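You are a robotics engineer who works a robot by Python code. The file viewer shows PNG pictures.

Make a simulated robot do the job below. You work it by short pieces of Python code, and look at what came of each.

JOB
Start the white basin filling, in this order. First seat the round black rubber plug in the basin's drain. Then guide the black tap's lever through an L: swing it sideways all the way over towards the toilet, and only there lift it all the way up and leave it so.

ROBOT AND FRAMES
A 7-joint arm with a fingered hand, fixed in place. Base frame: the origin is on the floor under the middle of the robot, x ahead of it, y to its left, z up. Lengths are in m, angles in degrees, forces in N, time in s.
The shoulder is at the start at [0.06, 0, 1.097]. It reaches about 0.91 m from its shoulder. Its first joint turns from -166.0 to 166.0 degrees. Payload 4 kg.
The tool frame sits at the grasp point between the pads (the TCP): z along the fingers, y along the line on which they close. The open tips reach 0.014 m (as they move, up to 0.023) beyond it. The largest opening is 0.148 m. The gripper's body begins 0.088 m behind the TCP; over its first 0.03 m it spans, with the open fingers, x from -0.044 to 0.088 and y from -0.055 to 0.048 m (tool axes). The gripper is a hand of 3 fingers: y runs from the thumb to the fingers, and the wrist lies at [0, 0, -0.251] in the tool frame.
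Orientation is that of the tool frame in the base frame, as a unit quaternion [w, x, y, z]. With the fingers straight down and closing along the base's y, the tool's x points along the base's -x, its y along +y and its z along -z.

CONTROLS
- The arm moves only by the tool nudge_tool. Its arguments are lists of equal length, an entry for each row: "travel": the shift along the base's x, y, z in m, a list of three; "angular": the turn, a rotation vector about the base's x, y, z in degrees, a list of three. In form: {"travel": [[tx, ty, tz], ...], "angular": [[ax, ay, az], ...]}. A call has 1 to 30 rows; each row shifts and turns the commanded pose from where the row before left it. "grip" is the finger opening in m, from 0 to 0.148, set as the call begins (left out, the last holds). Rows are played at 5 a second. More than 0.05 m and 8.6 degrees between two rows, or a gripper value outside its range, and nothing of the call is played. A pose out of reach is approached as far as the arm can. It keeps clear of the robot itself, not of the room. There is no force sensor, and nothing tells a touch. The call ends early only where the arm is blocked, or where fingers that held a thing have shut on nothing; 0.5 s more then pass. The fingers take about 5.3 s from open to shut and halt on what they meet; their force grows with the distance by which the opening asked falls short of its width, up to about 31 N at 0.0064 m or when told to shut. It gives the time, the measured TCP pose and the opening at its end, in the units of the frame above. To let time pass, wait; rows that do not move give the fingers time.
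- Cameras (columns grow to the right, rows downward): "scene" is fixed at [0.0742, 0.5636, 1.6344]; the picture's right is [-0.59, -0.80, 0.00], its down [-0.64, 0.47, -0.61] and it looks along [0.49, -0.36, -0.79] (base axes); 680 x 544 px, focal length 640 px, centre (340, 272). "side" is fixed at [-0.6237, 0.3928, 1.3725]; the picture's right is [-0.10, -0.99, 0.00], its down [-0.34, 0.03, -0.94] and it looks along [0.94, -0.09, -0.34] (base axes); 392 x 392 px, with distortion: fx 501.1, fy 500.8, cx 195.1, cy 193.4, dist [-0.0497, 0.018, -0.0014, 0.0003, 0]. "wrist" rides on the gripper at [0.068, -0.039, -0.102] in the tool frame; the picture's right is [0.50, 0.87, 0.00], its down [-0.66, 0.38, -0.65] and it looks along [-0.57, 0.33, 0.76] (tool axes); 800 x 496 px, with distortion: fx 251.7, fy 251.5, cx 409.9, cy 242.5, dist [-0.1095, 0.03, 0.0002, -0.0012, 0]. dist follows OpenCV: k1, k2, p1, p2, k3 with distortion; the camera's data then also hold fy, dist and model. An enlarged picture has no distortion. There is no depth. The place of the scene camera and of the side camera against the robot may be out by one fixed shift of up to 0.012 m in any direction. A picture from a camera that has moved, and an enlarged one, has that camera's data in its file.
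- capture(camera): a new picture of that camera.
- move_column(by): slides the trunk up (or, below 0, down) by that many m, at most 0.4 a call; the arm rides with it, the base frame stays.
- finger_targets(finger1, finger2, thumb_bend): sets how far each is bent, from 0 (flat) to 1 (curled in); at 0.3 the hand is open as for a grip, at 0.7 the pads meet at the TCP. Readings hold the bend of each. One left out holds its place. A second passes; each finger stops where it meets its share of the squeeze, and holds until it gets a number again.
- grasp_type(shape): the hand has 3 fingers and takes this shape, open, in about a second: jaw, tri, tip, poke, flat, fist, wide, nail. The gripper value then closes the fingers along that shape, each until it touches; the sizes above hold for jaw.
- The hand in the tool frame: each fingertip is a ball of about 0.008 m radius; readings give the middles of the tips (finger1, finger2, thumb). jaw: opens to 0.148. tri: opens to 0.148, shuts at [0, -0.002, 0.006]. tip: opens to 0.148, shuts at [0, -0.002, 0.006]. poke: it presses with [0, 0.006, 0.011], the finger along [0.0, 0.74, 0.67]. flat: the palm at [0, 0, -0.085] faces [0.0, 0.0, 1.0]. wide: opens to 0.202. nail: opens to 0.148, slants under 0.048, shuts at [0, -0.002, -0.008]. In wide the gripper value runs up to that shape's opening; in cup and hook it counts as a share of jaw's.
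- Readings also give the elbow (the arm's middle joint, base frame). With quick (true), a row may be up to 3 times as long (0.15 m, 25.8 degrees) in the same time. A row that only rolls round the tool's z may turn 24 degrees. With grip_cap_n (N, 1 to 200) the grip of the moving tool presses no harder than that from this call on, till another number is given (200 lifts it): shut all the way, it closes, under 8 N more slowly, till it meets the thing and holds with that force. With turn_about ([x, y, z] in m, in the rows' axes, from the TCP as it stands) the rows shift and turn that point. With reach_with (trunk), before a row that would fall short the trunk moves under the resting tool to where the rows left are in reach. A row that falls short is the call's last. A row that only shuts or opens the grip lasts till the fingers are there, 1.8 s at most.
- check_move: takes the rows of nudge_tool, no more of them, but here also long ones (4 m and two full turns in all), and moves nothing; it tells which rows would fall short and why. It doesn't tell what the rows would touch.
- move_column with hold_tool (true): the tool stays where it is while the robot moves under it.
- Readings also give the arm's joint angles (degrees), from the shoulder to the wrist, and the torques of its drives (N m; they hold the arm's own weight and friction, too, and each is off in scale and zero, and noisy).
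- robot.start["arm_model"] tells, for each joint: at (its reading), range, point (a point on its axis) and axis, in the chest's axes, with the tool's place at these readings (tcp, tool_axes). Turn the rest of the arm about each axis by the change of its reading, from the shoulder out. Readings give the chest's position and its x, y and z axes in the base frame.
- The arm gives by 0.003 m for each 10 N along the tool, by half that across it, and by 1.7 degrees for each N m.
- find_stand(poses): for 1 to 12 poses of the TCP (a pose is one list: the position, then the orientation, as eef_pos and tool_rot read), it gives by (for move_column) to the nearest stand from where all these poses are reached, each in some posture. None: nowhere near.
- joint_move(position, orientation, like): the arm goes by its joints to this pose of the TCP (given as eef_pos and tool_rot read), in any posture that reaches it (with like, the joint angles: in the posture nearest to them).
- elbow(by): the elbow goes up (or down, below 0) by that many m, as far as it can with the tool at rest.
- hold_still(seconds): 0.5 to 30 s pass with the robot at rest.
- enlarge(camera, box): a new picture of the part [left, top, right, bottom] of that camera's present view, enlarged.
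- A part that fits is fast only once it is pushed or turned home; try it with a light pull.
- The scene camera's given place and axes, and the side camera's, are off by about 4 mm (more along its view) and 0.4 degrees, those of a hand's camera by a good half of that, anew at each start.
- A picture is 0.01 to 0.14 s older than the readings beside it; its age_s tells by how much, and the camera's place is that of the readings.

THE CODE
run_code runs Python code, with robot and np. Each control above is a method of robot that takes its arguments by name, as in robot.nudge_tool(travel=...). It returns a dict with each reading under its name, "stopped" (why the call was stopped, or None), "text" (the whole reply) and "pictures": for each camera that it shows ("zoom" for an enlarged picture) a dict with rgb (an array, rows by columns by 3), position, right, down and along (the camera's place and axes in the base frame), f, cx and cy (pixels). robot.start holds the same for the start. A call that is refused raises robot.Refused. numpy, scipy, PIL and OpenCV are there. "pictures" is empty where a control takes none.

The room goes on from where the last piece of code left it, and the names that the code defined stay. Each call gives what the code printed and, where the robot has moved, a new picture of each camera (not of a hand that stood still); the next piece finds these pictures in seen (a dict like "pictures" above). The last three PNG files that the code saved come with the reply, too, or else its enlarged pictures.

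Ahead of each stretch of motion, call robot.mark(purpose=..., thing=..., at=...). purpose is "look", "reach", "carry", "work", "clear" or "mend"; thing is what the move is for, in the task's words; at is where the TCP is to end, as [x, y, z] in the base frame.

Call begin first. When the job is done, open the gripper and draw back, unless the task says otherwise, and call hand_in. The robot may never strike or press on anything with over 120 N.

Request:
begin()

```text
The code runs in /workdir/runs/start0.
time: 0.0
eef_pos: [0.5385, 0.0095, 1.1631]
tool_rot: [0.001, 0.0, 1.0, -0.001]
gripper_width: 0.1481
shape: jaw
bend: [0.3, 0.3, 0.3]
fingertips: [[0.0705, 0.0406, 0.0055], [-0.0711, 0.0412, 0.0057], [0.0, -0.0814, 0.0059]]
joint angles: [-0.1, 20.8, 1.4, 72.7, -0.5, 86.4, -88.6]
joint torques: [-0.38, -14.73, -0.17, -5.76, -0.03, 0.06, -0.06]
elbow: [0.2159, 0.001, 1.4004]
trunk travel left (down, up): [-0.532, 0.058]
chest position: [-0.0002, 0.0004, 1.097]
chest axes: [[1.0, 0.0, -0.0001], [0.0, 1.0, -0.0001], [0.0001, 0.0001, 1.0]]
at 0 s; pictures: scene, wrist, side
```

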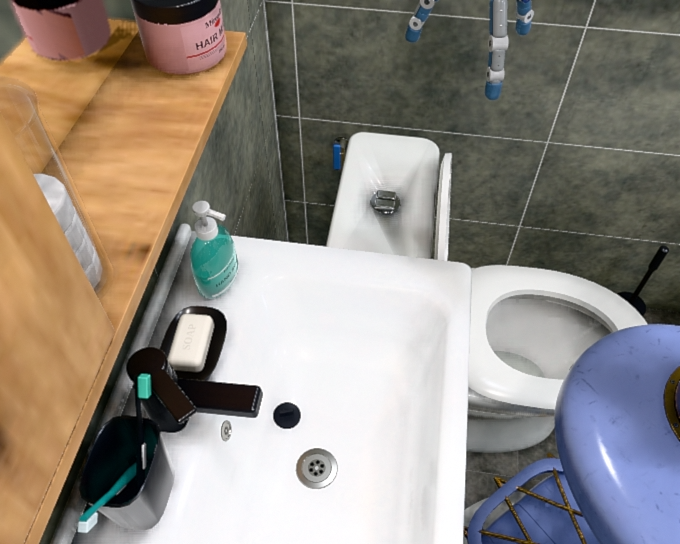

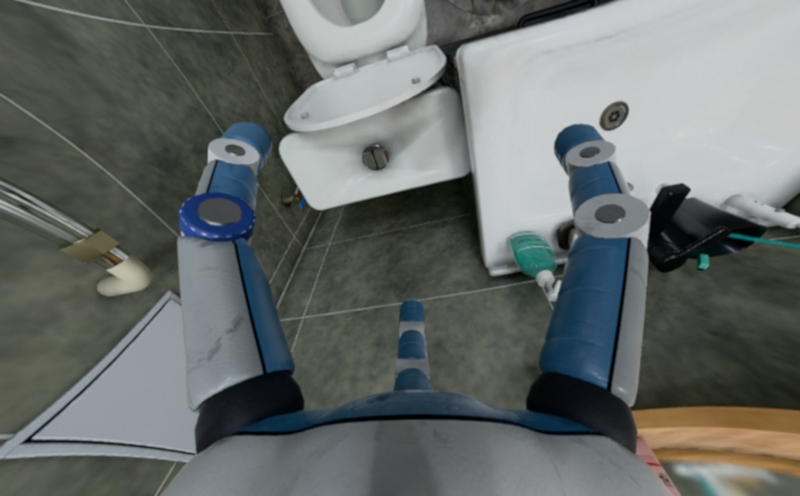

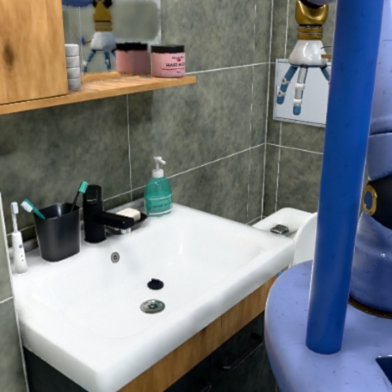

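```python
import json
print({k:v for k,v in robot.start.items() if k not in ('pictures',)})
from PIL import Image
def cam(p): return {k:v for k,v in p.items() if k!='rgb'}
for k,p in robot.start['pictures'].items(): print(k,cam(p))
Z={}
def zoom(c,box,name):
    r=robot.enlarge(camera=c,box=box); p=r['pictures']['zoom']; Z[name]=p
    Image.fromarray(p['rgb']).save(name+'.png'); print(name,p['rgb'].shape,cam(p)); return p
zoom('scene',[250,385,360,495],'s_plug')
zoom('side',[120,262,186,328],'d_plug')
zoom('scene',[110,320,280,456],'s_tap')
```

```text
{'stopped': None, 'text': 'time: 0.0\neef_pos: [0.5385, 0.0095, 1.1631]\ntool_rot: [0.001, 0.0, 1.0, -0.001]\ngripper_width: 0.1481\nshape: jaw\nbend: [0.3, 0.3, 0.3]\nfingertips: [[0.0705, 0.0406, 0.0055], [-0.0711, 0.0412, 0.0057], [0.0, -0.0814, 0.0059]]\njoint angles: [-0.1, 20.8, 1.4, 72.7, -0.5, 86.4, -88.6]\njoint torques: [-0.38, -14.73, -0.17, -5.76, -0.03, 0.06, -0.06]\nelbow: [0.2159, 0.001, 1.4004]\ntrunk travel left (down, up): [-0.532, 0.058]\nchest position: [-0.0002, 0.0004, 1.097]\nchest axes: [[1.0, 0.0, -0.0001], [0.0, 1.0, -0.0001], [0.0001, 0.0001, 1.0]]', 'time': 0.0, 'eef_pos': [0.5385, 0.0095, 1.1631], 'tool_rot': [0.001, 0.0, 1.0, -0.001], 'gripper_width': 0.1481, 'shape': 'jaw', 'bend': [0.3, 0.3, 0.3], 'fingertips': [[0.0705, 0.0406, 0.0055], [-0.0711, 0.0412, 0.0057], [0.0, -0.0814, 0.0059]], 'joint angles': [-0.1, 20.8, 1.4, 72.7, -0.5, 86.4, -88.6], 'joint torques': [-0.38, -14.73, -0.17, -5.76, -0.03, 0.06, -0.06], 'elbow': [0.2159, 0.001, 1.4004], 'trunk travel left (down, up)': [-0.532, 0.058], 'chest position': [-0.0002, 0.0004, 1.097], 'chest axes': [[1.0, 0.0, -0.0001], [0.0, 1.0, -0.0001], [0.0001, 0.0001, 1.0]], 'arm_model': {'at': [-0.1, 20.83, 1.38, 72.75, -0.49, 86.42, -88.58], 'range':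 [[-164.0, 164.0], [-84.0, 118.0], [-147.0, 147.0], [2.0, 147.0], [-164.0, 164.0], [-115.0, 115.0], [-172.0, 172.0]], 'point': [[0.0599, -0.0001, -0.1617], [0.0599, -0.0001, 0.0002], [0.0958, 0.0, 0.0946], [0.2137, 0.0011, 0.3018], [0.3192, 0.0034, 0.3318], [0.5387, 0.0088, 0.3181], [0.5387, 0.0088, 0.2481]], 'axis': [[0.0001, 0.0001, -1.0], [-0.0018, 1.0, 0.0001], [0.3555, 0.0006, 0.9347], [-0.0243, 0.9997, 0.0086], [0.9978, 0.0248, -0.0623], [-0.0248, 0.9997, 0.0001], [0.0002, 0.0001, -1.0]], 'slides': [False, False, False, False, False, False, False], 'tcp': [0.5387, 0.0089, 0.0675], 'tool_axes': [[-1.0, -0.0001, -0.0002], [-0.0001, 1.0, 0.0001], [0.0002, 0.0001, -1.0]]}}
scene {'position': array([0.0742, 0.5636, 1.6344]), 'right': array([-0.5934, -0.8049,  0.    ]), 'down': array([-0.6358,  0.4688, -0.6132]), 'along': array([ 0.4936, -0.3639, -0.7899]), 'f': 639.7, 'cx': 340.0, 'cy': 272.0, 'age_s': 0.079}
wrist {'position': array([ 0.4708, -0.029 ,  1.2649]), 'right': array([-0.5009,  0.8655, -0.0009]), 'down': array([0.6541, 0.3793, 0.6544]), 'along': array([ 0.5668,  0.3272, -0.7561]), 'f': 251.7, 'cx': 409.9, 'cy': 242.5, 'fy': 251.5, 'dist': array([-0.1095,  0.03  ,  0.0002, -0.0012,  0.    ]), 'model': 'radial', 'age_s': 0.024}
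side {'position': array([-0.6237,  0.3928,  1.3725]), 'right': array([-0.1  , -0.995,  0.   ]), 'down': array([-0.3359,  0.0338, -0.9413]), 'along': array([ 0.9366, -0.0941, -0.3376]), 'f': 501.1, 'cx': 195.1, 'cy': 193.4, 'fy': 500.8, 'dist': array([-0.0497,  0.018 , -0.0014,  0.0003,  0.    ]), 'model': 'radial', 'age_s': 0.054}
s_plug (544, 680, 3) {'position': array([0.0742, 0.5636, 1.6344]), 'right': array([-0.5934, -0.8049,  0.    ]), 'down': array([-0.6358,  0.4688, -0.6132]), 'along': array([ 0.4936, -0.3639, -0.7899]), 'f': 3163.6, 'cx': 513.1, 'cy': -558.8, 'age_s': 0.079}
d_plug (392, 392, 3) {'position': array([-0.6237,  0.3928,  1.3725]), 'right': array([-0.1  , -0.995,  0.   ]), 'down': array([-0.3359,  0.0338, -0.9413]), 'along': array([ 0.9366, -0.0941, -0.3376]), 'f': 2943.9, 'cx': 444.5, 'cy': -403.9, 'age_s': 0.054}
s_tap (544, 680, 3) {'position': array([0.0742, 0.5636, 1.6344]), 'right': array([-0.5934, -0.8049,  0.    ]), 'down': array([-0.6358,  0.4688, -0.6132]), 'along': array([ 0.4936, -0.3639, -0.7899]), 'f': 2558.8, 'cx': 920.0, 'cy': -192.0, 'age_s': 0.079}
at 0 s; pictures: s_plug.png, d_plug.png, s_tap.png
```

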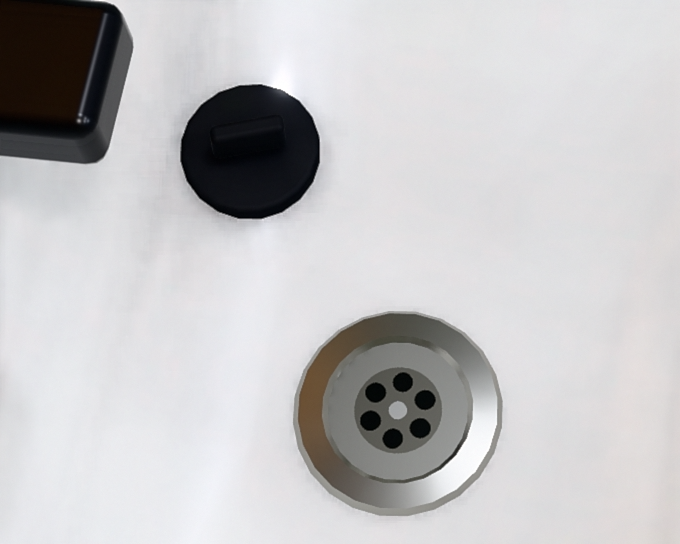

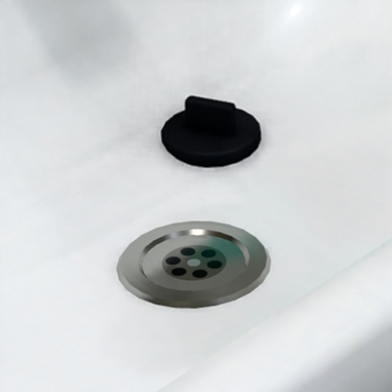

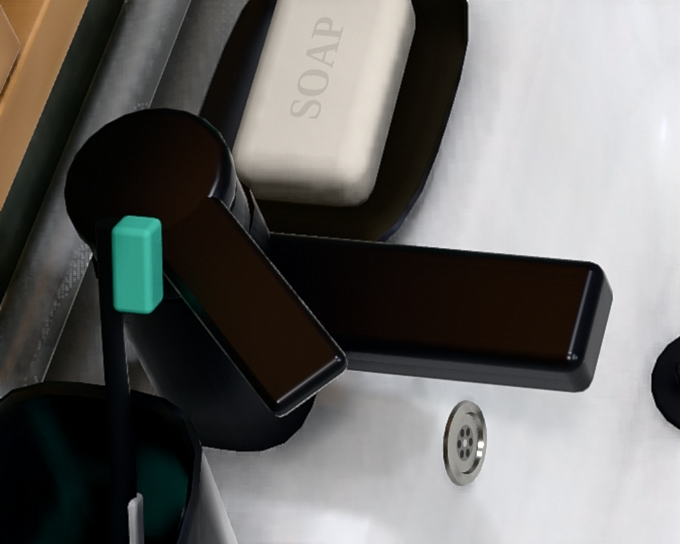

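```python
def gam(name,g=0.5,s=1):
    a=Z[name]['rgb'].astype(float)/255
    im=Image.fromarray((a**g*255).astype(np.uint8))
    if s!=1: im=im.resize((im.width*s,im.height*s),Image.LANCZOS)
    im.save(name+'.png')
zoom('side',[70,175,145,250],'d_tap'); gam('d_tap',0.5,2)
zoom('wrist',[620,165,790,280],'w_tap'); gam('w_tap',0.5)
zoom('wrist',[540,80,673,163],'w_plug')
```

```text
d_tap (392, 392, 3) {'position': array([-0.6237,  0.3928,  1.3725]), 'right': array([-0.1  , -0.995,  0.   ]), 'down': array([-0.3359,  0.0338, -0.9413]), 'along': array([ 0.9366, -0.0941, -0.3376]), 'f': 2601.3, 'cx': 652.2, 'cy': 96.0, 'age_s': 0.054}
w_tap (499, 800, 3) {'position': array([ 0.4708, -0.029 ,  1.2649]), 'right': array([-0.5009,  0.8655, -0.0009]), 'down': array([0.6541, 0.3793, 0.6544]), 'along': array([ 0.5668,  0.3272, -0.7561]), 'f': 979.3, 'cx': -846.7, 'cy': 336.8, 'age_s': 0.024}
w_plug (499, 800, 3) {'position': array([ 0.4708, -0.029 ,  1.2649]), 'right': array([-0.5009,  0.8655, -0.0009]), 'down': array([0.6541, 0.3793, 0.6544]), 'along': array([ 0.5668,  0.3272, -0.7561]), 'f': 1272.5, 'cx': -686.0, 'cy': 917.7, 'age_s': 0.024}
at 0 s; pictures: d_tap.png, w_tap.png, w_plug.png
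```

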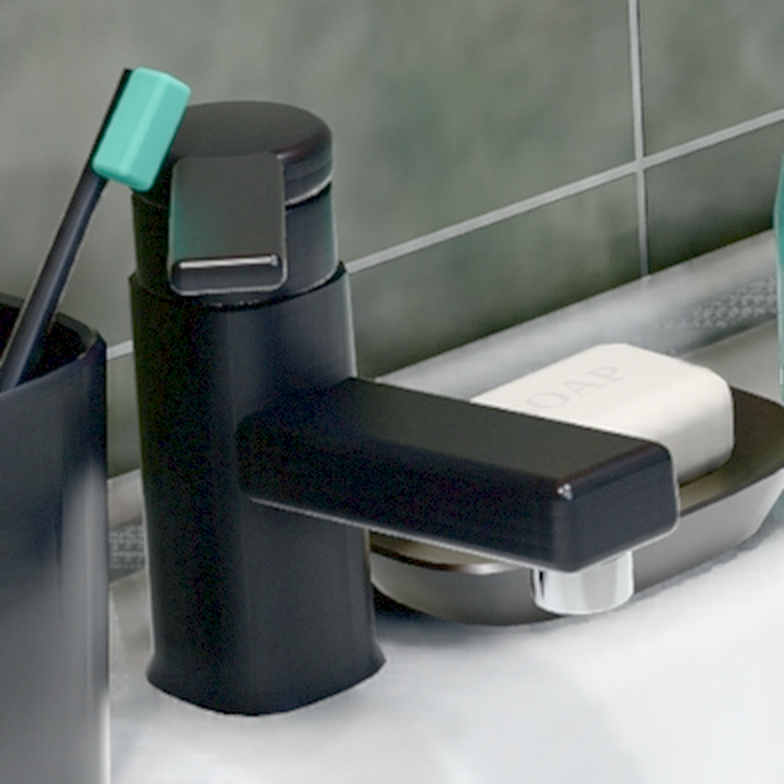

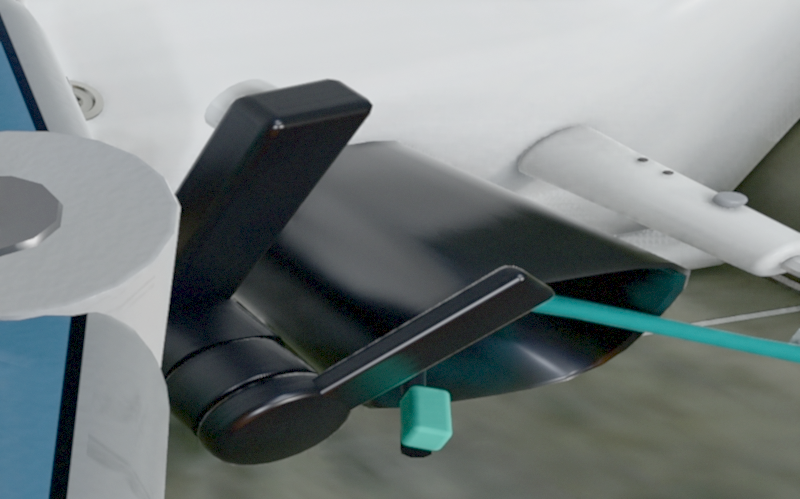

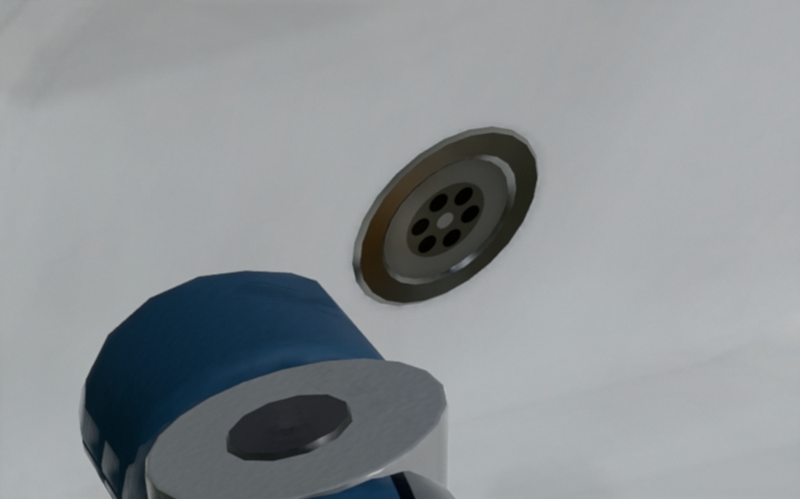

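```python
import cv2
from scipy.spatial.transform import Rotation as R
np.set_printoptions(precision=4,suppress=True)
def ray(p,u,v):
    fy=p.get('fy',p['f'])
    if 'dist' in p and p['dist'] is not None:
        K=np.array([[p['f'],0,p['cx']],[0,fy,p['cy']],[0,0,1]])
        x,y=cv2.undistortPointsIter(np.array([[[u,v]]],float),K,np.array(p['dist']),None,None,(3,100,1e-9))[0,0]
    else: x,y=(u-p['cx'])/p['f'],(v-p['cy'])/fy
    d=np.array(p['right'])*x+np.array(p['down'])*y+np.array(p['along'])
    return np.array(p['position']),d/np.linalg.norm(d)
def tri(*obs):
    A=np.zeros((3,3));b=np.zeros(3);rs=[ray(*o) for o in obs]
    for o,d in rs:
        M=np.eye(3)-np.outer(d,d);A+=M;b+=M@o
    X=np.linalg.solve(A,b)
    return X,[round(float(np.linalg.norm(np.cross(X-o,d))),4) for o,d in rs]
def onz(p,u,v,z):
    o,d=ray(p,u,v);return o+d*(z-o[2])/d[2]
def proj(p,X):
    X=np.atleast_2d(X)-p['position']
    c=np.stack([X@p['right'],X@p['down'],X@p['along']],1)
    K=np.array([[p['f'],0,p['cx']],[0,p.get('fy',p['f']),p['cy']],[0,0,1]])
    return cv2.projectPoints(c,np.zeros(3),np.zeros(3),K,np.array(p.get('dist',np.zeros(5))))[0][:,0]
S0=robot.start['pictures']
print('drain',tri((Z['s_plug'],398,410),(Z['d_plug'],194,263),(Z['w_plug'],445,220)))
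print('drain sd',tri((Z['s_plug'],398,410),(Z['d_plug'],194,263)))
print('drain sw',tri((Z['s_plug'],398,410),(Z['w_plug'],445,220)))
print('plug tab top',tri((Z['s_plug'],246,128),(Z['d_plug'],210,101)))
print('plug disc',tri((Z['s_plug'],250,148),(Z['d_plug'],211,132)))
print('cap centre',tri((Z['s_tap'],144,180),(Z['d_tap'],240/2,132/2),(Z['w_tap'],277,425)))
print('lever tip',tri((Z['s_tap'],309,384),(Z['d_tap'],228/2,264/2),(Z['w_tap'],537,284)))
print('spout tip',tri((Z['s_tap'],584,310),(Z['d_tap'],616/2,466/2),(Z['w_tap'],324,115)))
print('brush head',tri((Z['s_tap'],136,262),(Z['d_tap'],142/2,128/2),(Z['w_tap'],427,420)))
print('soap pump',tri((S0['scene'],201,207),(S0['side'],158,158)))
```

```text
drain (array([0.3631, 0.3889, 0.7454]), [0.0026, 0.0023, 0.0045])
drain sd (array([0.3654, 0.3904, 0.7457]), [0.0004, 0.0004])
drain sw (array([0.3629, 0.3881, 0.7439]), [0.0034, 0.0034])
plug tab top (array([0.4561, 0.3813, 0.7651]), [0.0005, 0.0005])
plug disc (array([0.4563, 0.3811, 0.7505]), [0.0007, 0.0007])
cap centre (array([0.4964, 0.5216, 0.9879]), [0.006, 0.0038, 0.0079])
lever tip (array([0.4127, 0.515 , 0.9883]), [0.0045, 0.0026, 0.0064])
spout tip (array([0.4101, 0.4353, 0.9409]), [0.0044, 0.0023, 0.0063])
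brush head (array([0.4644, 0.5375, 1.0023]), [0.0052, 0.0018, 0.0065])
soap pump (array([0.6609, 0.362 , 1.0129]), [0.0005, 0.0005])
at 0 s; pictures: none, as the robot has not moved
```

```python
print('shelf corner',tri((S0['scene'],246,33),(S0['side'],196,77)))
X=tri((S0['scene'],246,33),(S0['side'],196,77))[0]
print('shelf edge',onz(S0['scene'],115,335,X[2]),onz(S0['scene'],25,543,X[2]), onz(S0['side'],0,107,X[2]))
print('basin front corner',tri((S0['scene'],468,265),(S0['side'],297,243)))
print('basin back corner',tri((S0['scene'],205,235),(S0['wrist'],490,275)))
zoom('scene',[262,395,312,435],'s_plug2'); gam('s_plug2',0.4)
zoom('side',[140,270,170,300],'d_plug2'); gam('d_plug2',0.4,2)
zoom('side',[0,0,280,280],'d_all'); gam('d_all',0.8,2)
```

```text
shelf corner (array([0.6727, 0.2581, 1.2227]), [0.0027, 0.0027])
shelf edge [0.3839 0.5468 1.2227] [0.2767 0.6542 1.2227] [0.2661 0.6429 1.2227]
basin front corner (array([0.4586, 0.0314, 0.8449]), [0.0018, 0.0018])
basin back corner (array([0.7416, 0.3415, 0.8798]), [0.0089, 0.0089])
s_plug2 (544, 680, 3) {'position': array([0.0742, 0.5636, 1.6344]), 'right': array([-0.5934, -0.8049,  0.    ]), 'down': array([-0.6358,  0.4688, -0.6132]), 'along': array([ 0.4936, -0.3639, -0.7899]), 'f': 8699.8, 'cx': 1060.8, 'cy': -1672.8, 'age_s': 0.079}
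d_plug2 (392, 392, 3) {'position': array([-0.6237,  0.3928,  1.3725]), 'right': array([-0.1  , -0.995,  0.   ]), 'down': array([-0.3359,  0.0338, -0.9413]), 'along': array([ 0.9366, -0.0941, -0.3376]), 'f': 6481.7, 'cx': 716.2, 'cy': -993.1, 'age_s': 0.054}
d_all (392, 392, 3) {'position': array([-0.6237,  0.3928,  1.3725]), 'right': array([-0.1  , -0.995,  0.   ]), 'down': array([-0.3359,  0.0338, -0.9413]), 'along': array([ 0.9366, -0.0941, -0.3376]), 'f': 693.1, 'cx': 273.5, 'cy': 270.8, 'age_s': 0.054}
at 0 s; pictures: s_plug2.png, d_plug2.png, d_all.png
```

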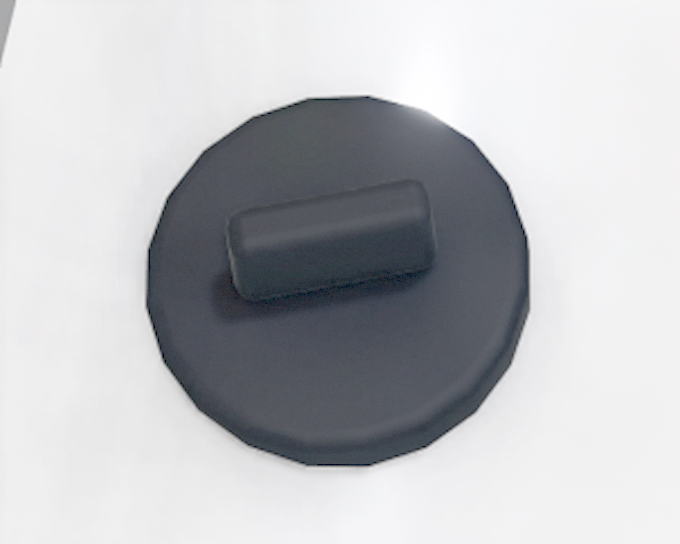

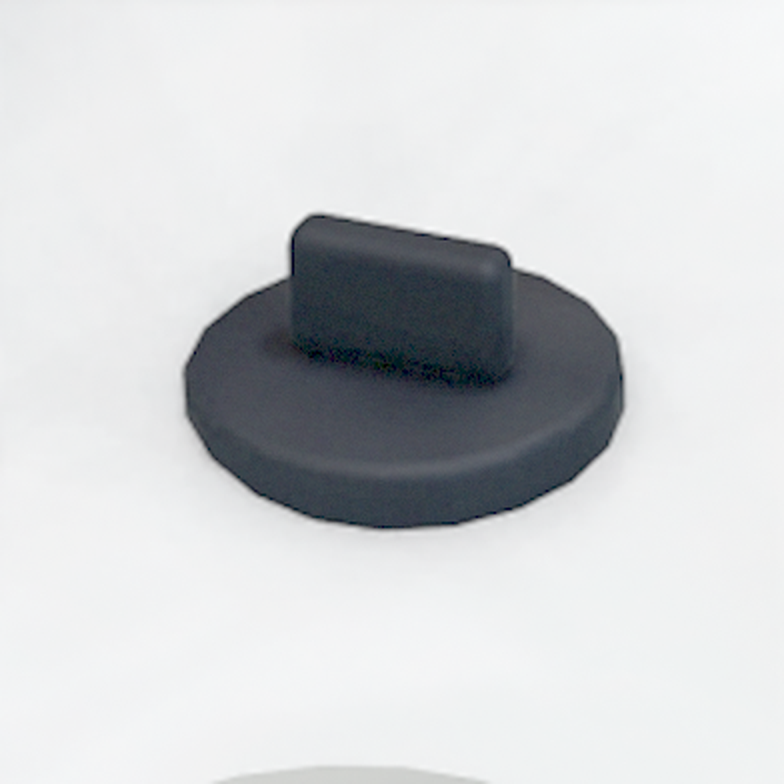

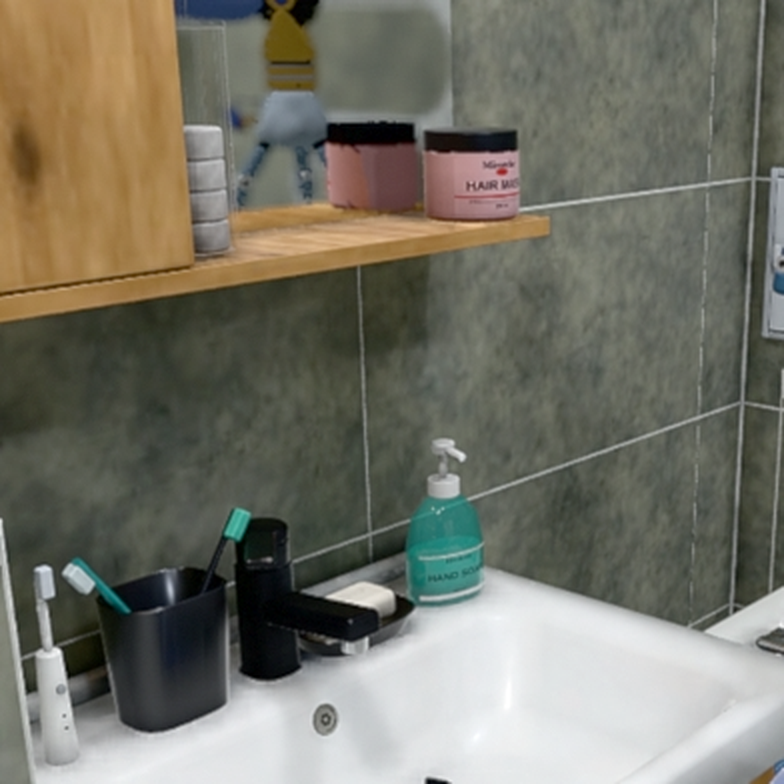

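```python
a=onz(Z['s_plug2'],232,228,0.765);b=onz(Z['s_plug2'],424,196,0.765);print(a,b,np.linalg.norm(a-b),np.degrees(np.arctan2(*(b-a)[1::-1])))
a=onz(Z['d_plug2'],302/2,226/2,0.765);b=onz(Z['d_plug2'],502/2,259/2,0.765);print(a,b,np.linalg.norm(a-b),np.degrees(np.arctan2(*(b-a)[1::-1])))
p=zoom('side',[240,0,370,130],'d_hand'); 
im=cv2.resize(p['rgb'],None,fx=2,fy=2,interpolation=cv2.INTER_CUBIC)
for dz in [0,0.05,0.1,0.15,0.2]:
    for dy in [-0.05,0,0.05]:
        u=proj(p,np.array([0.5385,0.0095+dy,1.1631+dz]))[0]*2
        cv2.circle(im,(int(u[0]),int(u[1])),3,(255,0,0),-1)
Image.fromarray(im).save('d_hand.png')
zoom('side',[134,288,170,324],'d_drain'); gam('d_drain',0.8,2)
zoom('scene',[285,443,349,494],'s_drain')
```

```text
[0.4612 0.3897 0.765 ] [0.452  0.3709 0.765 ] 0.020939183224190062 -116.06604357650237
[0.459  0.3909 0.765 ] [0.451  0.3724 0.765 ] 0.02020558190364171 -113.60902601907902
d_hand (392, 392, 3) {'position': array([-0.6237,  0.3928,  1.3725]), 'right': array([-0.1  , -0.995,  0.   ]), 'down': array([-0.3359,  0.0338, -0.9413]), 'along': array([ 0.9366, -0.0941, -0.3376]), 'f': 1487.8, 'cx': -133.4, 'cy': 580.4, 'age_s': 0.054}
d_drain (392, 392, 3) {'position': array([-0.6237,  0.3928,  1.3725]), 'right': array([-0.1  , -0.995,  0.   ]), 'down': array([-0.3359,  0.0338, -0.9413]), 'along': array([ 0.9366, -0.0941, -0.3376]), 'f': 5393.9, 'cx': 662.3, 'cy': -1022.0, 'age_s': 0.054}
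s_drain (544, 680, 3) {'position': array([0.0742, 0.5636, 1.6344]), 'right': array([-0.5934, -0.8049,  0.    ]), 'down': array([-0.6358,  0.4688, -0.6132]), 'along': array([ 0.4936, -0.3639, -0.7899]), 'f': 6796.7, 'cx': 584.4, 'cy': -1815.8, 'age_s': 0.079}
at 0 s; pictures: d_hand.png, d_drain.png, s_drain.png
```

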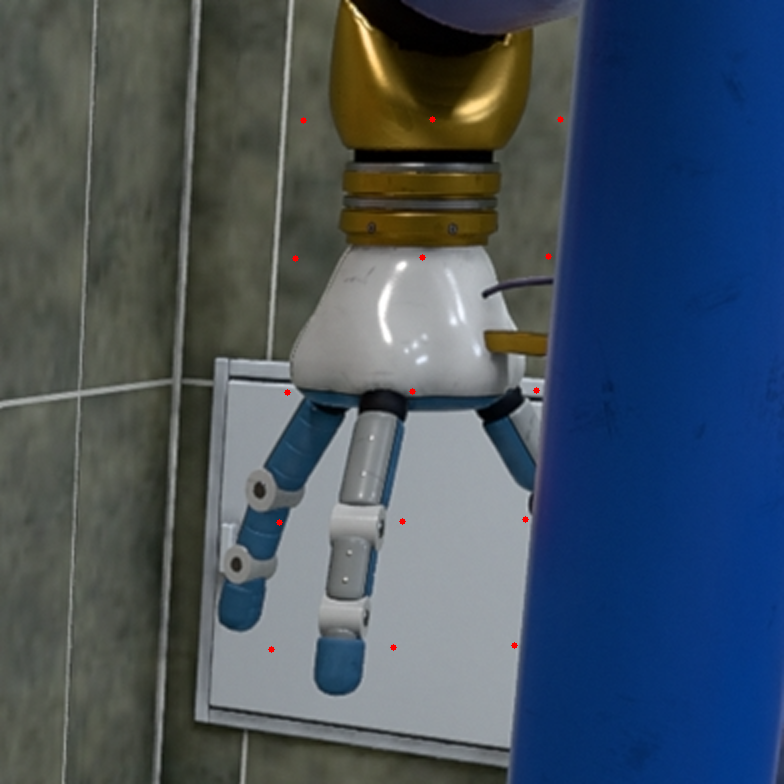

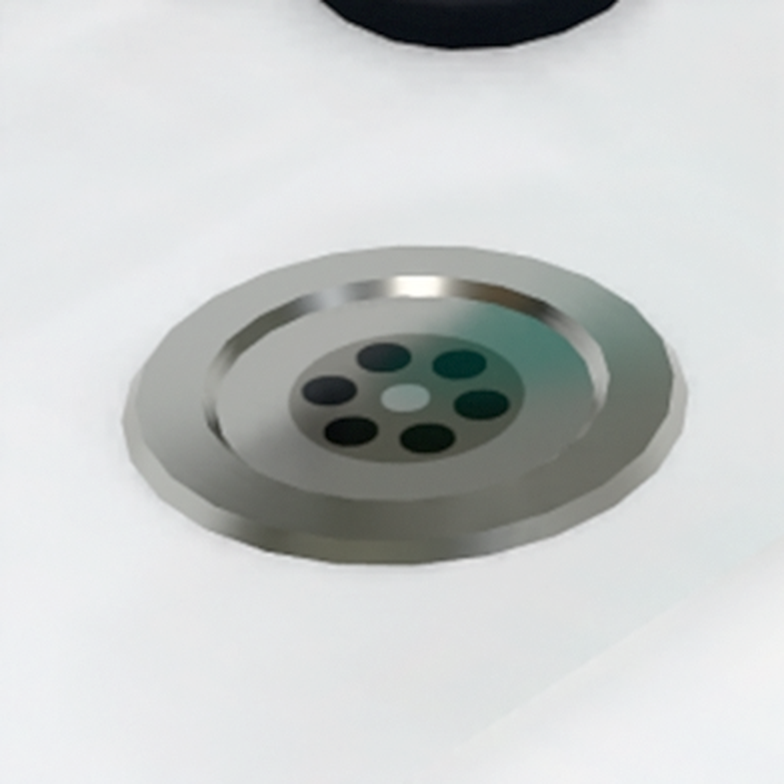

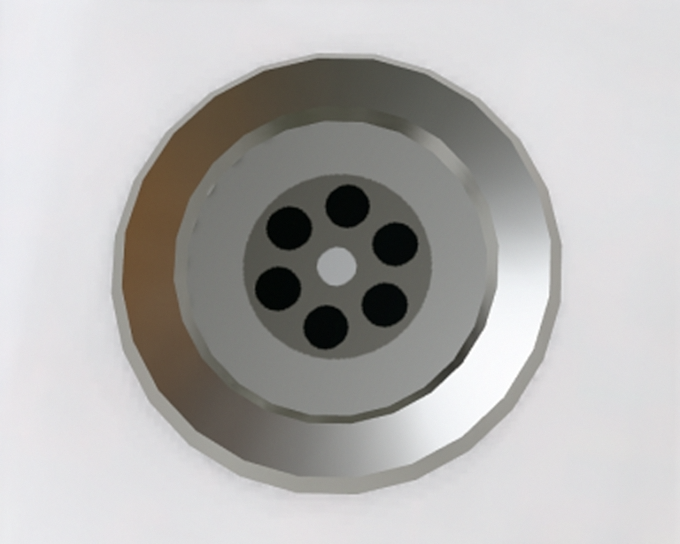

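```python
from scipy.spatial.transform import Slerp
from scipy.interpolate import CubicSpline
last=robot.start
def Rq(q): return R.from_quat([q[1],q[2],q[3],q[0]])
def qR(r): q=r.as_quat(); return [float(q[3]),float(q[0]),float(q[1]),float(q[2])]
cmdP=np.array(last['eef_pos']);cmdR=Rq(last['tool_rot'])
def show(r):
    for k in ['stopped','time','eef_pos','tool_rot','gripper_width','bend','fingertips','joint angles','joint torques','elbow','chest position']: print(k,r.get(k))
def rows(poses):
    P,Q=cmdP,cmdR;T=[];A=[]
    for p,q in poses:
        T.append((np.array(p)-P).tolist());A.append((q*Q.inv()).as_rotvec(degrees=True).tolist());P,Q=np.array(p),q
    return T,A
def play(poses,**kw):
    global cmdP,cmdR,last
    T,A=rows(poses)
    last=robot.nudge_tool(travel=T,angular=A,**kw)
    cmdP,cmdR=np.array(poses[-1][0]),poses[-1][1]
    show(last);print('cmd',cmdP,'err',np.array(last['eef_pos'])-cmdP,(Rq(last['tool_rot'])*cmdR.inv()).as_rotvec(degrees=True))
    return last
def check(poses):
    T,A=rows(poses);print('max row',max(np.linalg.norm(T,axis=1)),max(np.linalg.norm(A,axis=1)));print(robot.check_move(travel=T,angular=A)['text'])
def ease(n): 
    u=np.arange(1,n+1)/n;return 0.25*u+0.75*(3*u**2-2*u**3)
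def bez(pts,Q1,n,P0=None,Q0=None):
    P0=cmdP if P0 is None else P0;Q0=cmdR if Q0 is None else Q0
    sl=Slerp([0,1],R.concatenate([Q0,Q1]));out=[]
    for u in ease(n):
        c=[np.array(P0)]+[np.array(p,float) for p in pts]
        while len(c)>1: c=[a*(1-u)+b*u for a,b in zip(c[:-1],c[1:])]
        out.append((c[0],sl(min(u,1.0))))
    return out
DOWN=R.from_matrix(np.array([[-1,0,0],[0,1,0],[0,0,-1]]).T)
def Rz(a): return R.from_euler('z',a,degrees=True)
Qg=Rz(65)*DOWN
path=bez([[0.46,0.28,1.02],[0.441,0.352,0.84]],Qg,20)
check(path)
robot.mark(purpose='reach',thing='round black rubber plug',at=[0.456,0.381,0.766])
play(path,grip=0.042)
```

```text
max row 0.034368316904713196 4.456574832489509
every row is in reach
fingertips at the last pose, as now bent (base frame): [[0.374, 0.304, 0.835], [0.434, 0.433, 0.835], [0.516, 0.317, 0.835]]
stopped None
time 4.5
eef_pos [0.4404, 0.351, 0.8407]
tool_rot [-0.002, -0.537, 0.843, 0.0]
gripper_width 0.0412
bend [0.59, 0.59, 0.59]
fingertips [[0.0251, 0.0141, 0.006], [-0.0251, 0.0139, 0.0064], [0.0002, -0.0288, 0.0064]]
joint angles [-29.7, 48.4, 19.0, 89.8, -19.9, 45.4, -98.2]
joint torques [-0.05, -18.85, 1.82, -4.23, 0.02, -0.08, -0.02]
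elbow [0.2925, 0.1455, 1.2979]
chest position [-0.0002, 0.0005, 1.097]
cmd [0.441 0.352 0.84 ] err [-0.0006 -0.001   0.0007] [-0.1232  0.1934 -0.0049]
at 5 s; pictures: scene, wrist, side
```

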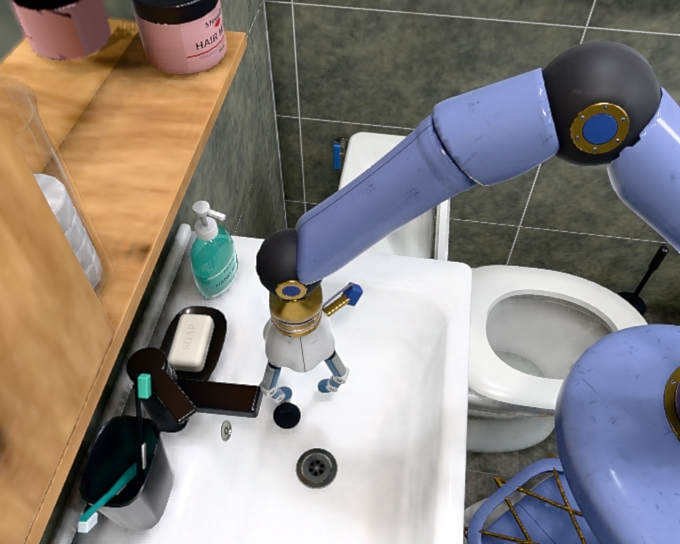

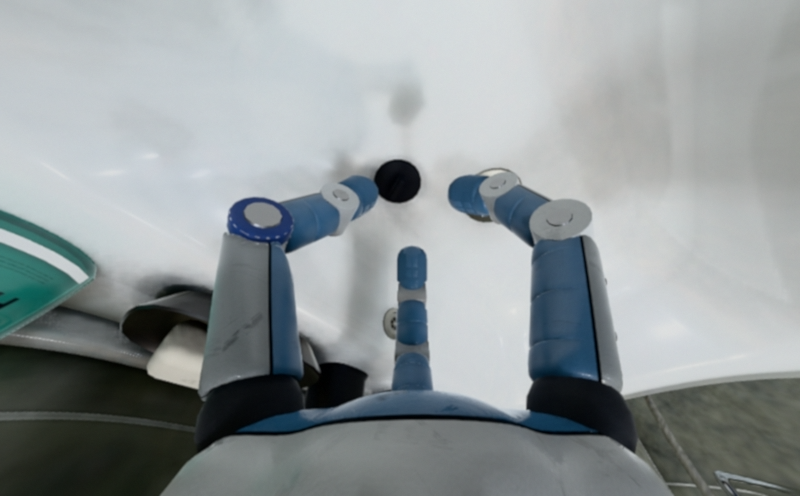

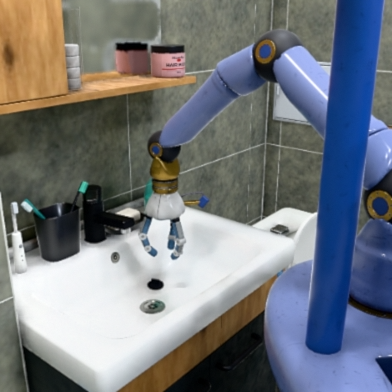

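```python
S1=dict(seen);L1=last
def tipsW(r): return np.array(r['eef_pos'])+Rq(r['tool_rot']).apply(np.array(r['fingertips']))
def overlay(name,pts,rad=0.008,s=1,g=0.7,extra=None):
    p=Z[name];im=((p['rgb']/255.)**g*255).astype(np.uint8)
    if s!=1: im=cv2.resize(im,None,fx=s,fy=s,interpolation=cv2.INTER_CUBIC)
    im=np.ascontiguousarray(im)
    for X in pts:
        u=proj(p,X)[0]*s;d=(X-p['position'])@p['along']
        cv2.circle(im,(int(round(u[0])),int(round(u[1]))),int(rad*p['f']/d*s),(255,0,0),1);cv2.circle(im,(int(round(u[0])),int(round(u[1]))),2,(255,0,0),-1)
        print(name,u)
    for c in (extra or []):
        u=proj(p,c)*s;cv2.polylines(im,[np.round(u).astype(np.int32)],True,(0,255,0),1)
    Image.fromarray(im).save(name+'.png')
zoom('scene',[245,350,355,438],'s1');overlay('s1',tipsW(last))
zoom('side',[125,222,197,294],'d1');overlay('d1',tipsW(last),s=2)
zoom('wrist',[310,150,520,280],'w1');overlay('w1',tipsW(last),g=0.5)
```

```text
s1 (544, 680, 3) {'position': array([0.0742, 0.5636, 1.6344]), 'right': array([-0.5934, -0.8049,  0.    ]), 'down': array([-0.6358,  0.4688, -0.6132]), 'along': array([ 0.4936, -0.3639, -0.7899]), 'f': 3954.5, 'cx': 587.3, 'cy': -482.2, 'age_s': 0.087}
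s1 [503.3667 254.8612]
s1 [281.2199 295.6284]
s1 [362.2277 109.7167]
d1 (392, 392, 3) {'position': array([-0.6237,  0.3928,  1.3725]), 'right': array([-0.1  , -0.995,  0.   ]), 'down': array([-0.3359,  0.0338, -0.9413]), 'along': array([ 0.9366, -0.0941, -0.3376]), 'f': 2712.5, 'cx': 381.2, 'cy': -155.1, 'age_s': 0.062}
d1 [548.706  411.6106]
d1 [333.6178 378.2585]
d1 [514.8581 312.6646]
w1 (499, 800, 3) {'position': array([0.4473, 0.2744, 0.9423]), 'right': array([-0.9962, -0.0873,  0.0041]), 'down': array([-0.0635,  0.7551,  0.6525]), 'along': array([-0.06  ,  0.6498, -0.7578]), 'f': 926.7, 'cx': 379.0, 'cy': 355.7, 'age_s': 0.032}
w1 [565.1448 180.7644]
w1 [374.3758 414.1067]
w1 [189.3008 180.0049]
at 5 s; pictures: s1.png, d1.png, w1.png
```

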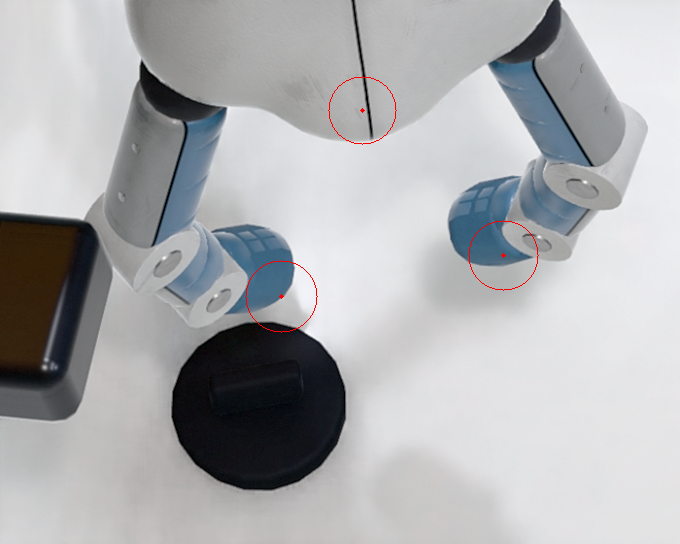

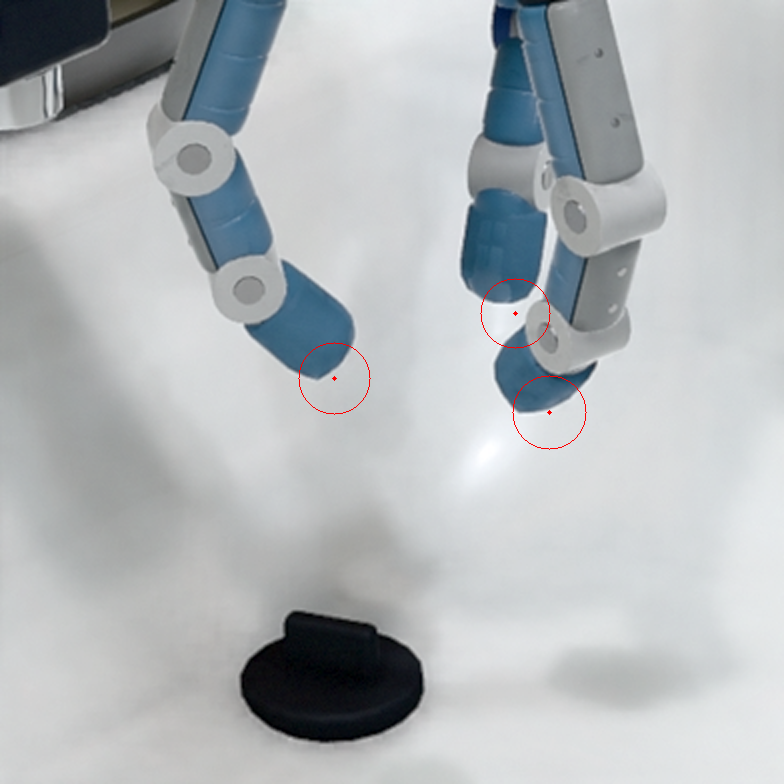

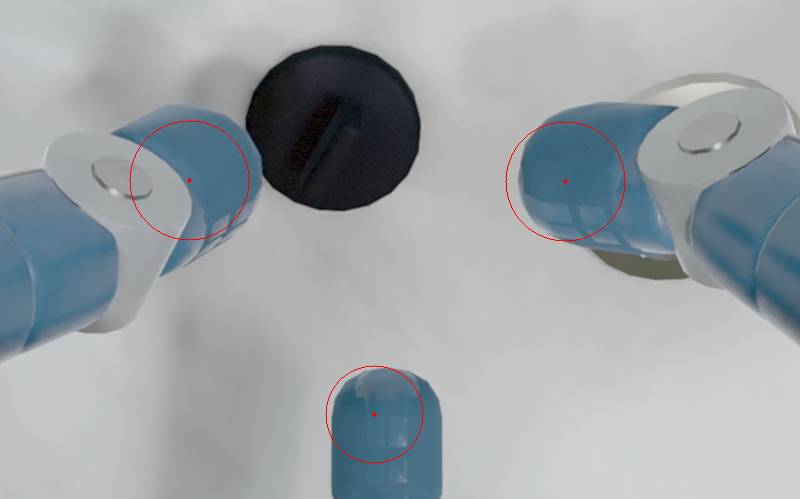

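```python
tw=tipsW(L1);c=tw.mean(0)
def shiftfor(p,du,dv,X):
    d=(X-p['position'])@p['along'];s=-(p['right']*du+p['down']*dv)*d/p['f']
    r=(X-p['position']);r/=np.linalg.norm(r);return s-r*(s@r)
shS=shiftfor(Z['s1'],-21,-29,c);shD=shiftfor(Z['d1'],-8,-21,c);print(shS,shD)
def cor(p,kind):
    q=dict(p)
    if kind=='s': q['position']=p['position']+shS
    elif kind=='d': q['position']=p['position']+shD
    else: q['position']=p['position']-p['right']*0.0018
    return q
C=lambda n: cor(Z[n],n[0])
print('tab',tri((C('s_plug2'),328,212),(C('d_plug2'),201,120)))
print('disc',tri((C('s_plug2'),338,280),(C('d_plug2'),405/2,391/2)))
print('disc3',tri((C('s_plug2'),338,280),(C('d_plug2'),405/2,391/2),(C('w1'),333,128)))
print('disc sw',tri((C('s_plug2'),338,280),(C('w1'),333,128)))
print('drain',tri((C('s_plug'),398,410),(C('d_plug'),194,263)))
print('drain3',tri((C('s_plug'),398,410),(C('d_plug'),194,263),(C('w_plug'),445,220)))
print('cap centre',tri((C('s_tap'),144,180),(C('d_tap'),240/2,132/2),(C('w_tap'),277,425)))
print('lever tip',tri((C('s_tap'),309,384),(C('d_tap'),228/2,264/2),(C('w_tap'),537,284)))
print('spout corner',tri((C('s_tap'),598,268),(C('d_tap'),664/2,445/2),(C('w_tap'),278,125)))
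```

```text
[-0.0073 -0.0005 -0.0032] [-0.0043 -0.0031 -0.0082]
tab (array([0.4516, 0.3786, 0.7566]), [0.0001, 0.0001])
disc (array([0.4511, 0.3788, 0.7407]), [0.0002, 0.0002])
disc3 (array([0.4508, 0.3784, 0.7405]), [0.0006, 0.0004, 0.001])
disc sw (array([0.4508, 0.3784, 0.7397]), [0.0007, 0.0007])
drain (array([0.3597, 0.3881, 0.7381]), [0.0005, 0.0005])
drain3 (array([0.3597, 0.3883, 0.7384]), [0.0004, 0.0006, 0.0004])
cap centre (array([0.4943, 0.5208, 0.982 ]), [0.0044, 0.0037, 0.0022])
lever tip (array([0.4099, 0.5144, 0.9825]), [0.0026, 0.0024, 0.001])
spout corner (array([0.4173, 0.4242, 0.9349]), [0.0012, 0.001, 0.0006])
at 5 s; pictures: none, as the robot has not moved
```

```python
G=np.array([0.4479,0.3801,0.759])
robot.mark(purpose='reach',thing='round black rubber plug',at=G.tolist())
path=bez([[0.447,0.368,0.795],[G[0],G[1],0.774]],Qg,7)
play(path,grip=0.034)
L2=last
zoom('scene',[245,365,355,453],'s2');Z['s2c']=C('s2');overlay('s2c',tipsW(last))
zoom('side',[125,245,197,317],'d2');Z['d2c']=C('d2');overlay('d2c',tipsW(last),s=2)
zoom('wrist',[330,140,500,270],'w2');Z['w2c']=C('w2');overlay('w2c',tipsW(last),g=0.5)
import os
for n in ['s2c','d2c','w2c']: os.utime(n+'.png')
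for n in ['s2','d2','w2']: os.remove(n+'.png')
```

```text
stopped None
time 6.2
eef_pos [0.448, 0.3807, 0.7734]
tool_rot [-0.002, -0.537, 0.843, 0.0]
gripper_width 0.0334
bend [0.61, 0.61, 0.61]
fingertips [[0.0207, 0.0124, 0.0057], [-0.0213, 0.0122, 0.0057], [-0.001, -0.0253, 0.0063]]
joint angles [-34.2, 59.0, 15.8, 81.2, -20.0, 42.8, -97.4]
joint torques [-0.38, -20.85, 1.2, -3.98, -0.07, -0.02, -0.05]
elbow [0.3073, 0.1808, 1.2391]
chest position [-0.0002, 0.0006, 1.0974]
cmd [0.4479 0.3801 0.774 ] err [ 0.0001  0.0006 -0.0006] [-0.1232  0.1934 -0.0049]
s2 (544, 680, 3) {'position': array([0.0742, 0.5636, 1.6344]), 'right': array([-0.5934, -0.8049,  0.    ]), 'down': array([-0.6358,  0.4688, -0.6132]), 'along': array([ 0.4936, -0.3639, -0.7899]), 'f': 3954.5, 'cx': 587.3, 'cy': -574.9, 'age_s': 0.078}
s2c [346.9948 308.1033]
s2c [169.8695 340.4219]
s2c [232.9317 183.7182]
d2 (392, 392, 3) {'position': array([-0.6237,  0.3928,  1.3725]), 'right': array([-0.1  , -0.995,  0.   ]), 'down': array([-0.3359,  0.0338, -0.9413]), 'along': array([ 0.9366, -0.0941, -0.3376]), 'f': 2703.2, 'cx': 380.6, 'cy': -278.8, 'age_s': 0.053}
d2c [383.9791 376.5073]
d2c [210.6548 345.5715]
d2c [361.0962 285.6687]
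w2 (499, 800, 3) {'position': array([0.4548, 0.3027, 0.8759]), 'right': array([-0.9963, -0.0851,  0.0043]), 'down': array([-0.0617,  0.7558,  0.6519]), 'along': array([-0.0587,  0.6491, -0.7584]), 'f': 937.6, 'cx': 379.3, 'cy': 394.8, 'age_s': 0.056}
w2c [547.9402 244.5767]
w2c [388.4524 441.4077]
w2c [223.2939 242.5258]
at 6 s; pictures: scene, wrist, side, d2c.png, s2c.png, w2c.png
```

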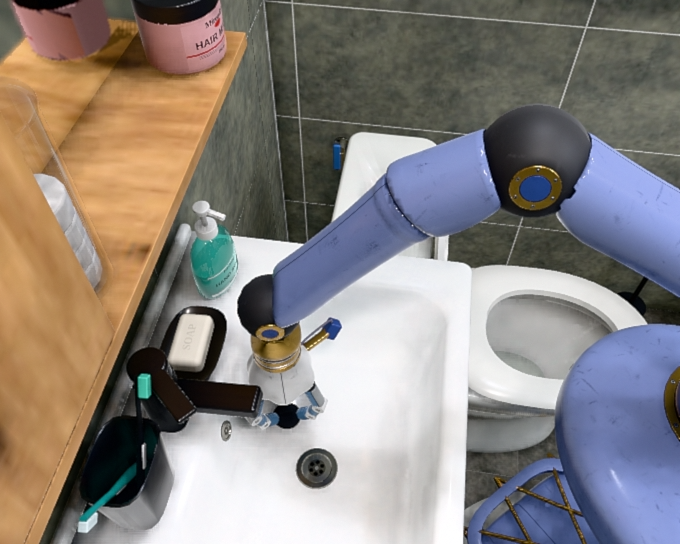

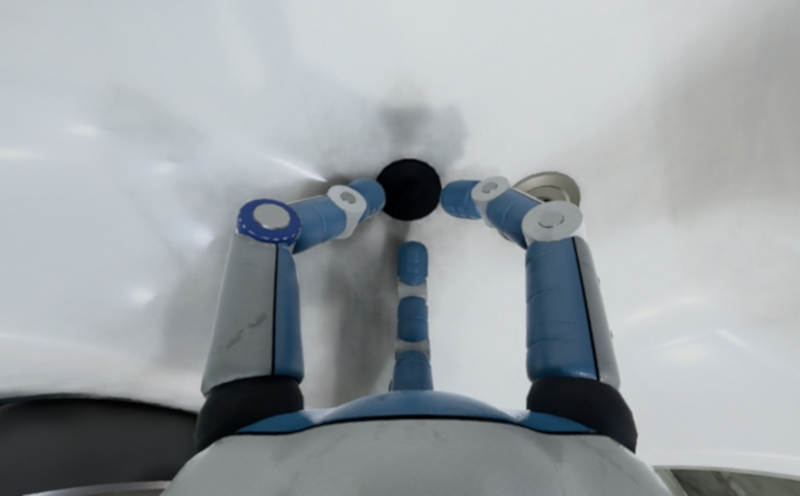

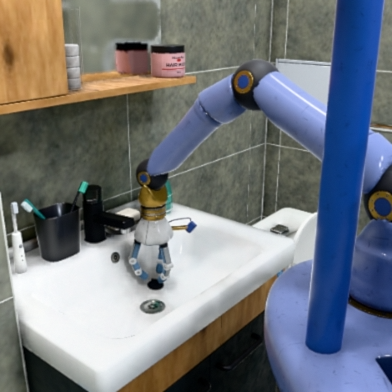

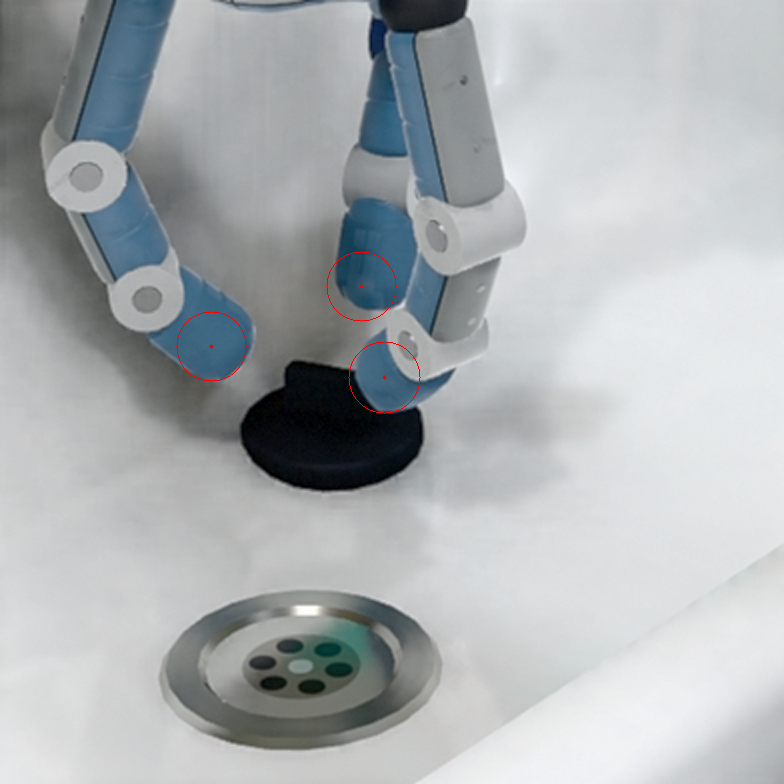

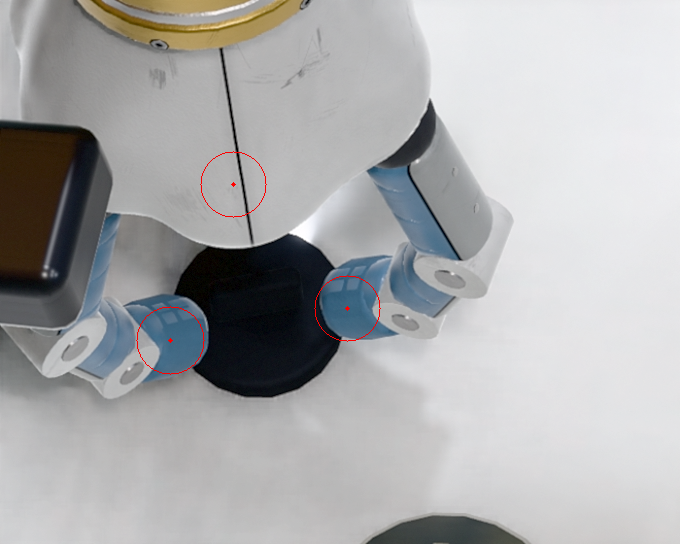

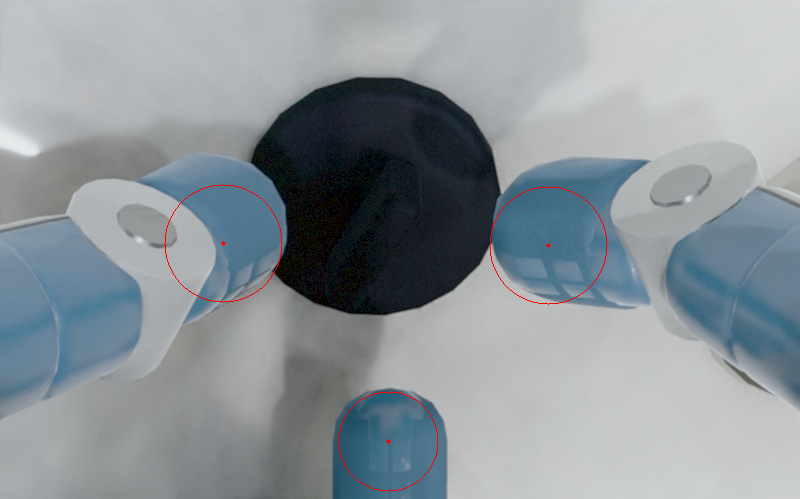

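```python
print(tri((C('s_plug2'),338,280),(C('d_plug2'),405/2,391/2),(C('w1'),333,128),(C('w2'),375,197)))
print(onz(C('w2'),375,197,0.7405),onz(C('w1'),333,128,0.7405))
def circ(c,r,n=48): a=np.linspace(0,2*np.pi,n,endpoint=False);return np.array(c)+r*np.stack([np.cos(a),np.sin(a),0*a],1)
def rect(c,l,w,ang): 
    return np.array(c)+Rz(ang).apply(np.array([[l,w,0],[l,-w,0],[-l,-w,0],[-l,w,0]])/2)
pc=np.array([0.4511,0.3788])
ex=[circ([*pc,0.7375],0.0205),circ([*pc,0.7438],0.0205),rect([*pc,0.7438],0.024,0.007,65),rect([*pc,0.7575],0.024,0.007,65)]
Z['a']=C('d_plug2');overlay('a',[],s=2,g=0.4,extra=ex)
Z['b']=C('s_plug2');overlay('b',[],g=0.4,extra=ex)
overlay('w2c',[],g=0.4,extra=ex)
```

```text
(array([0.4507, 0.3781, 0.7402]), [0.0009, 0.0008, 0.0007, 0.001])
[0.4504 0.3769 0.7405] [0.4502 0.3775 0.7405]
at 6 s; pictures: a.png, b.png, w2c.png
```

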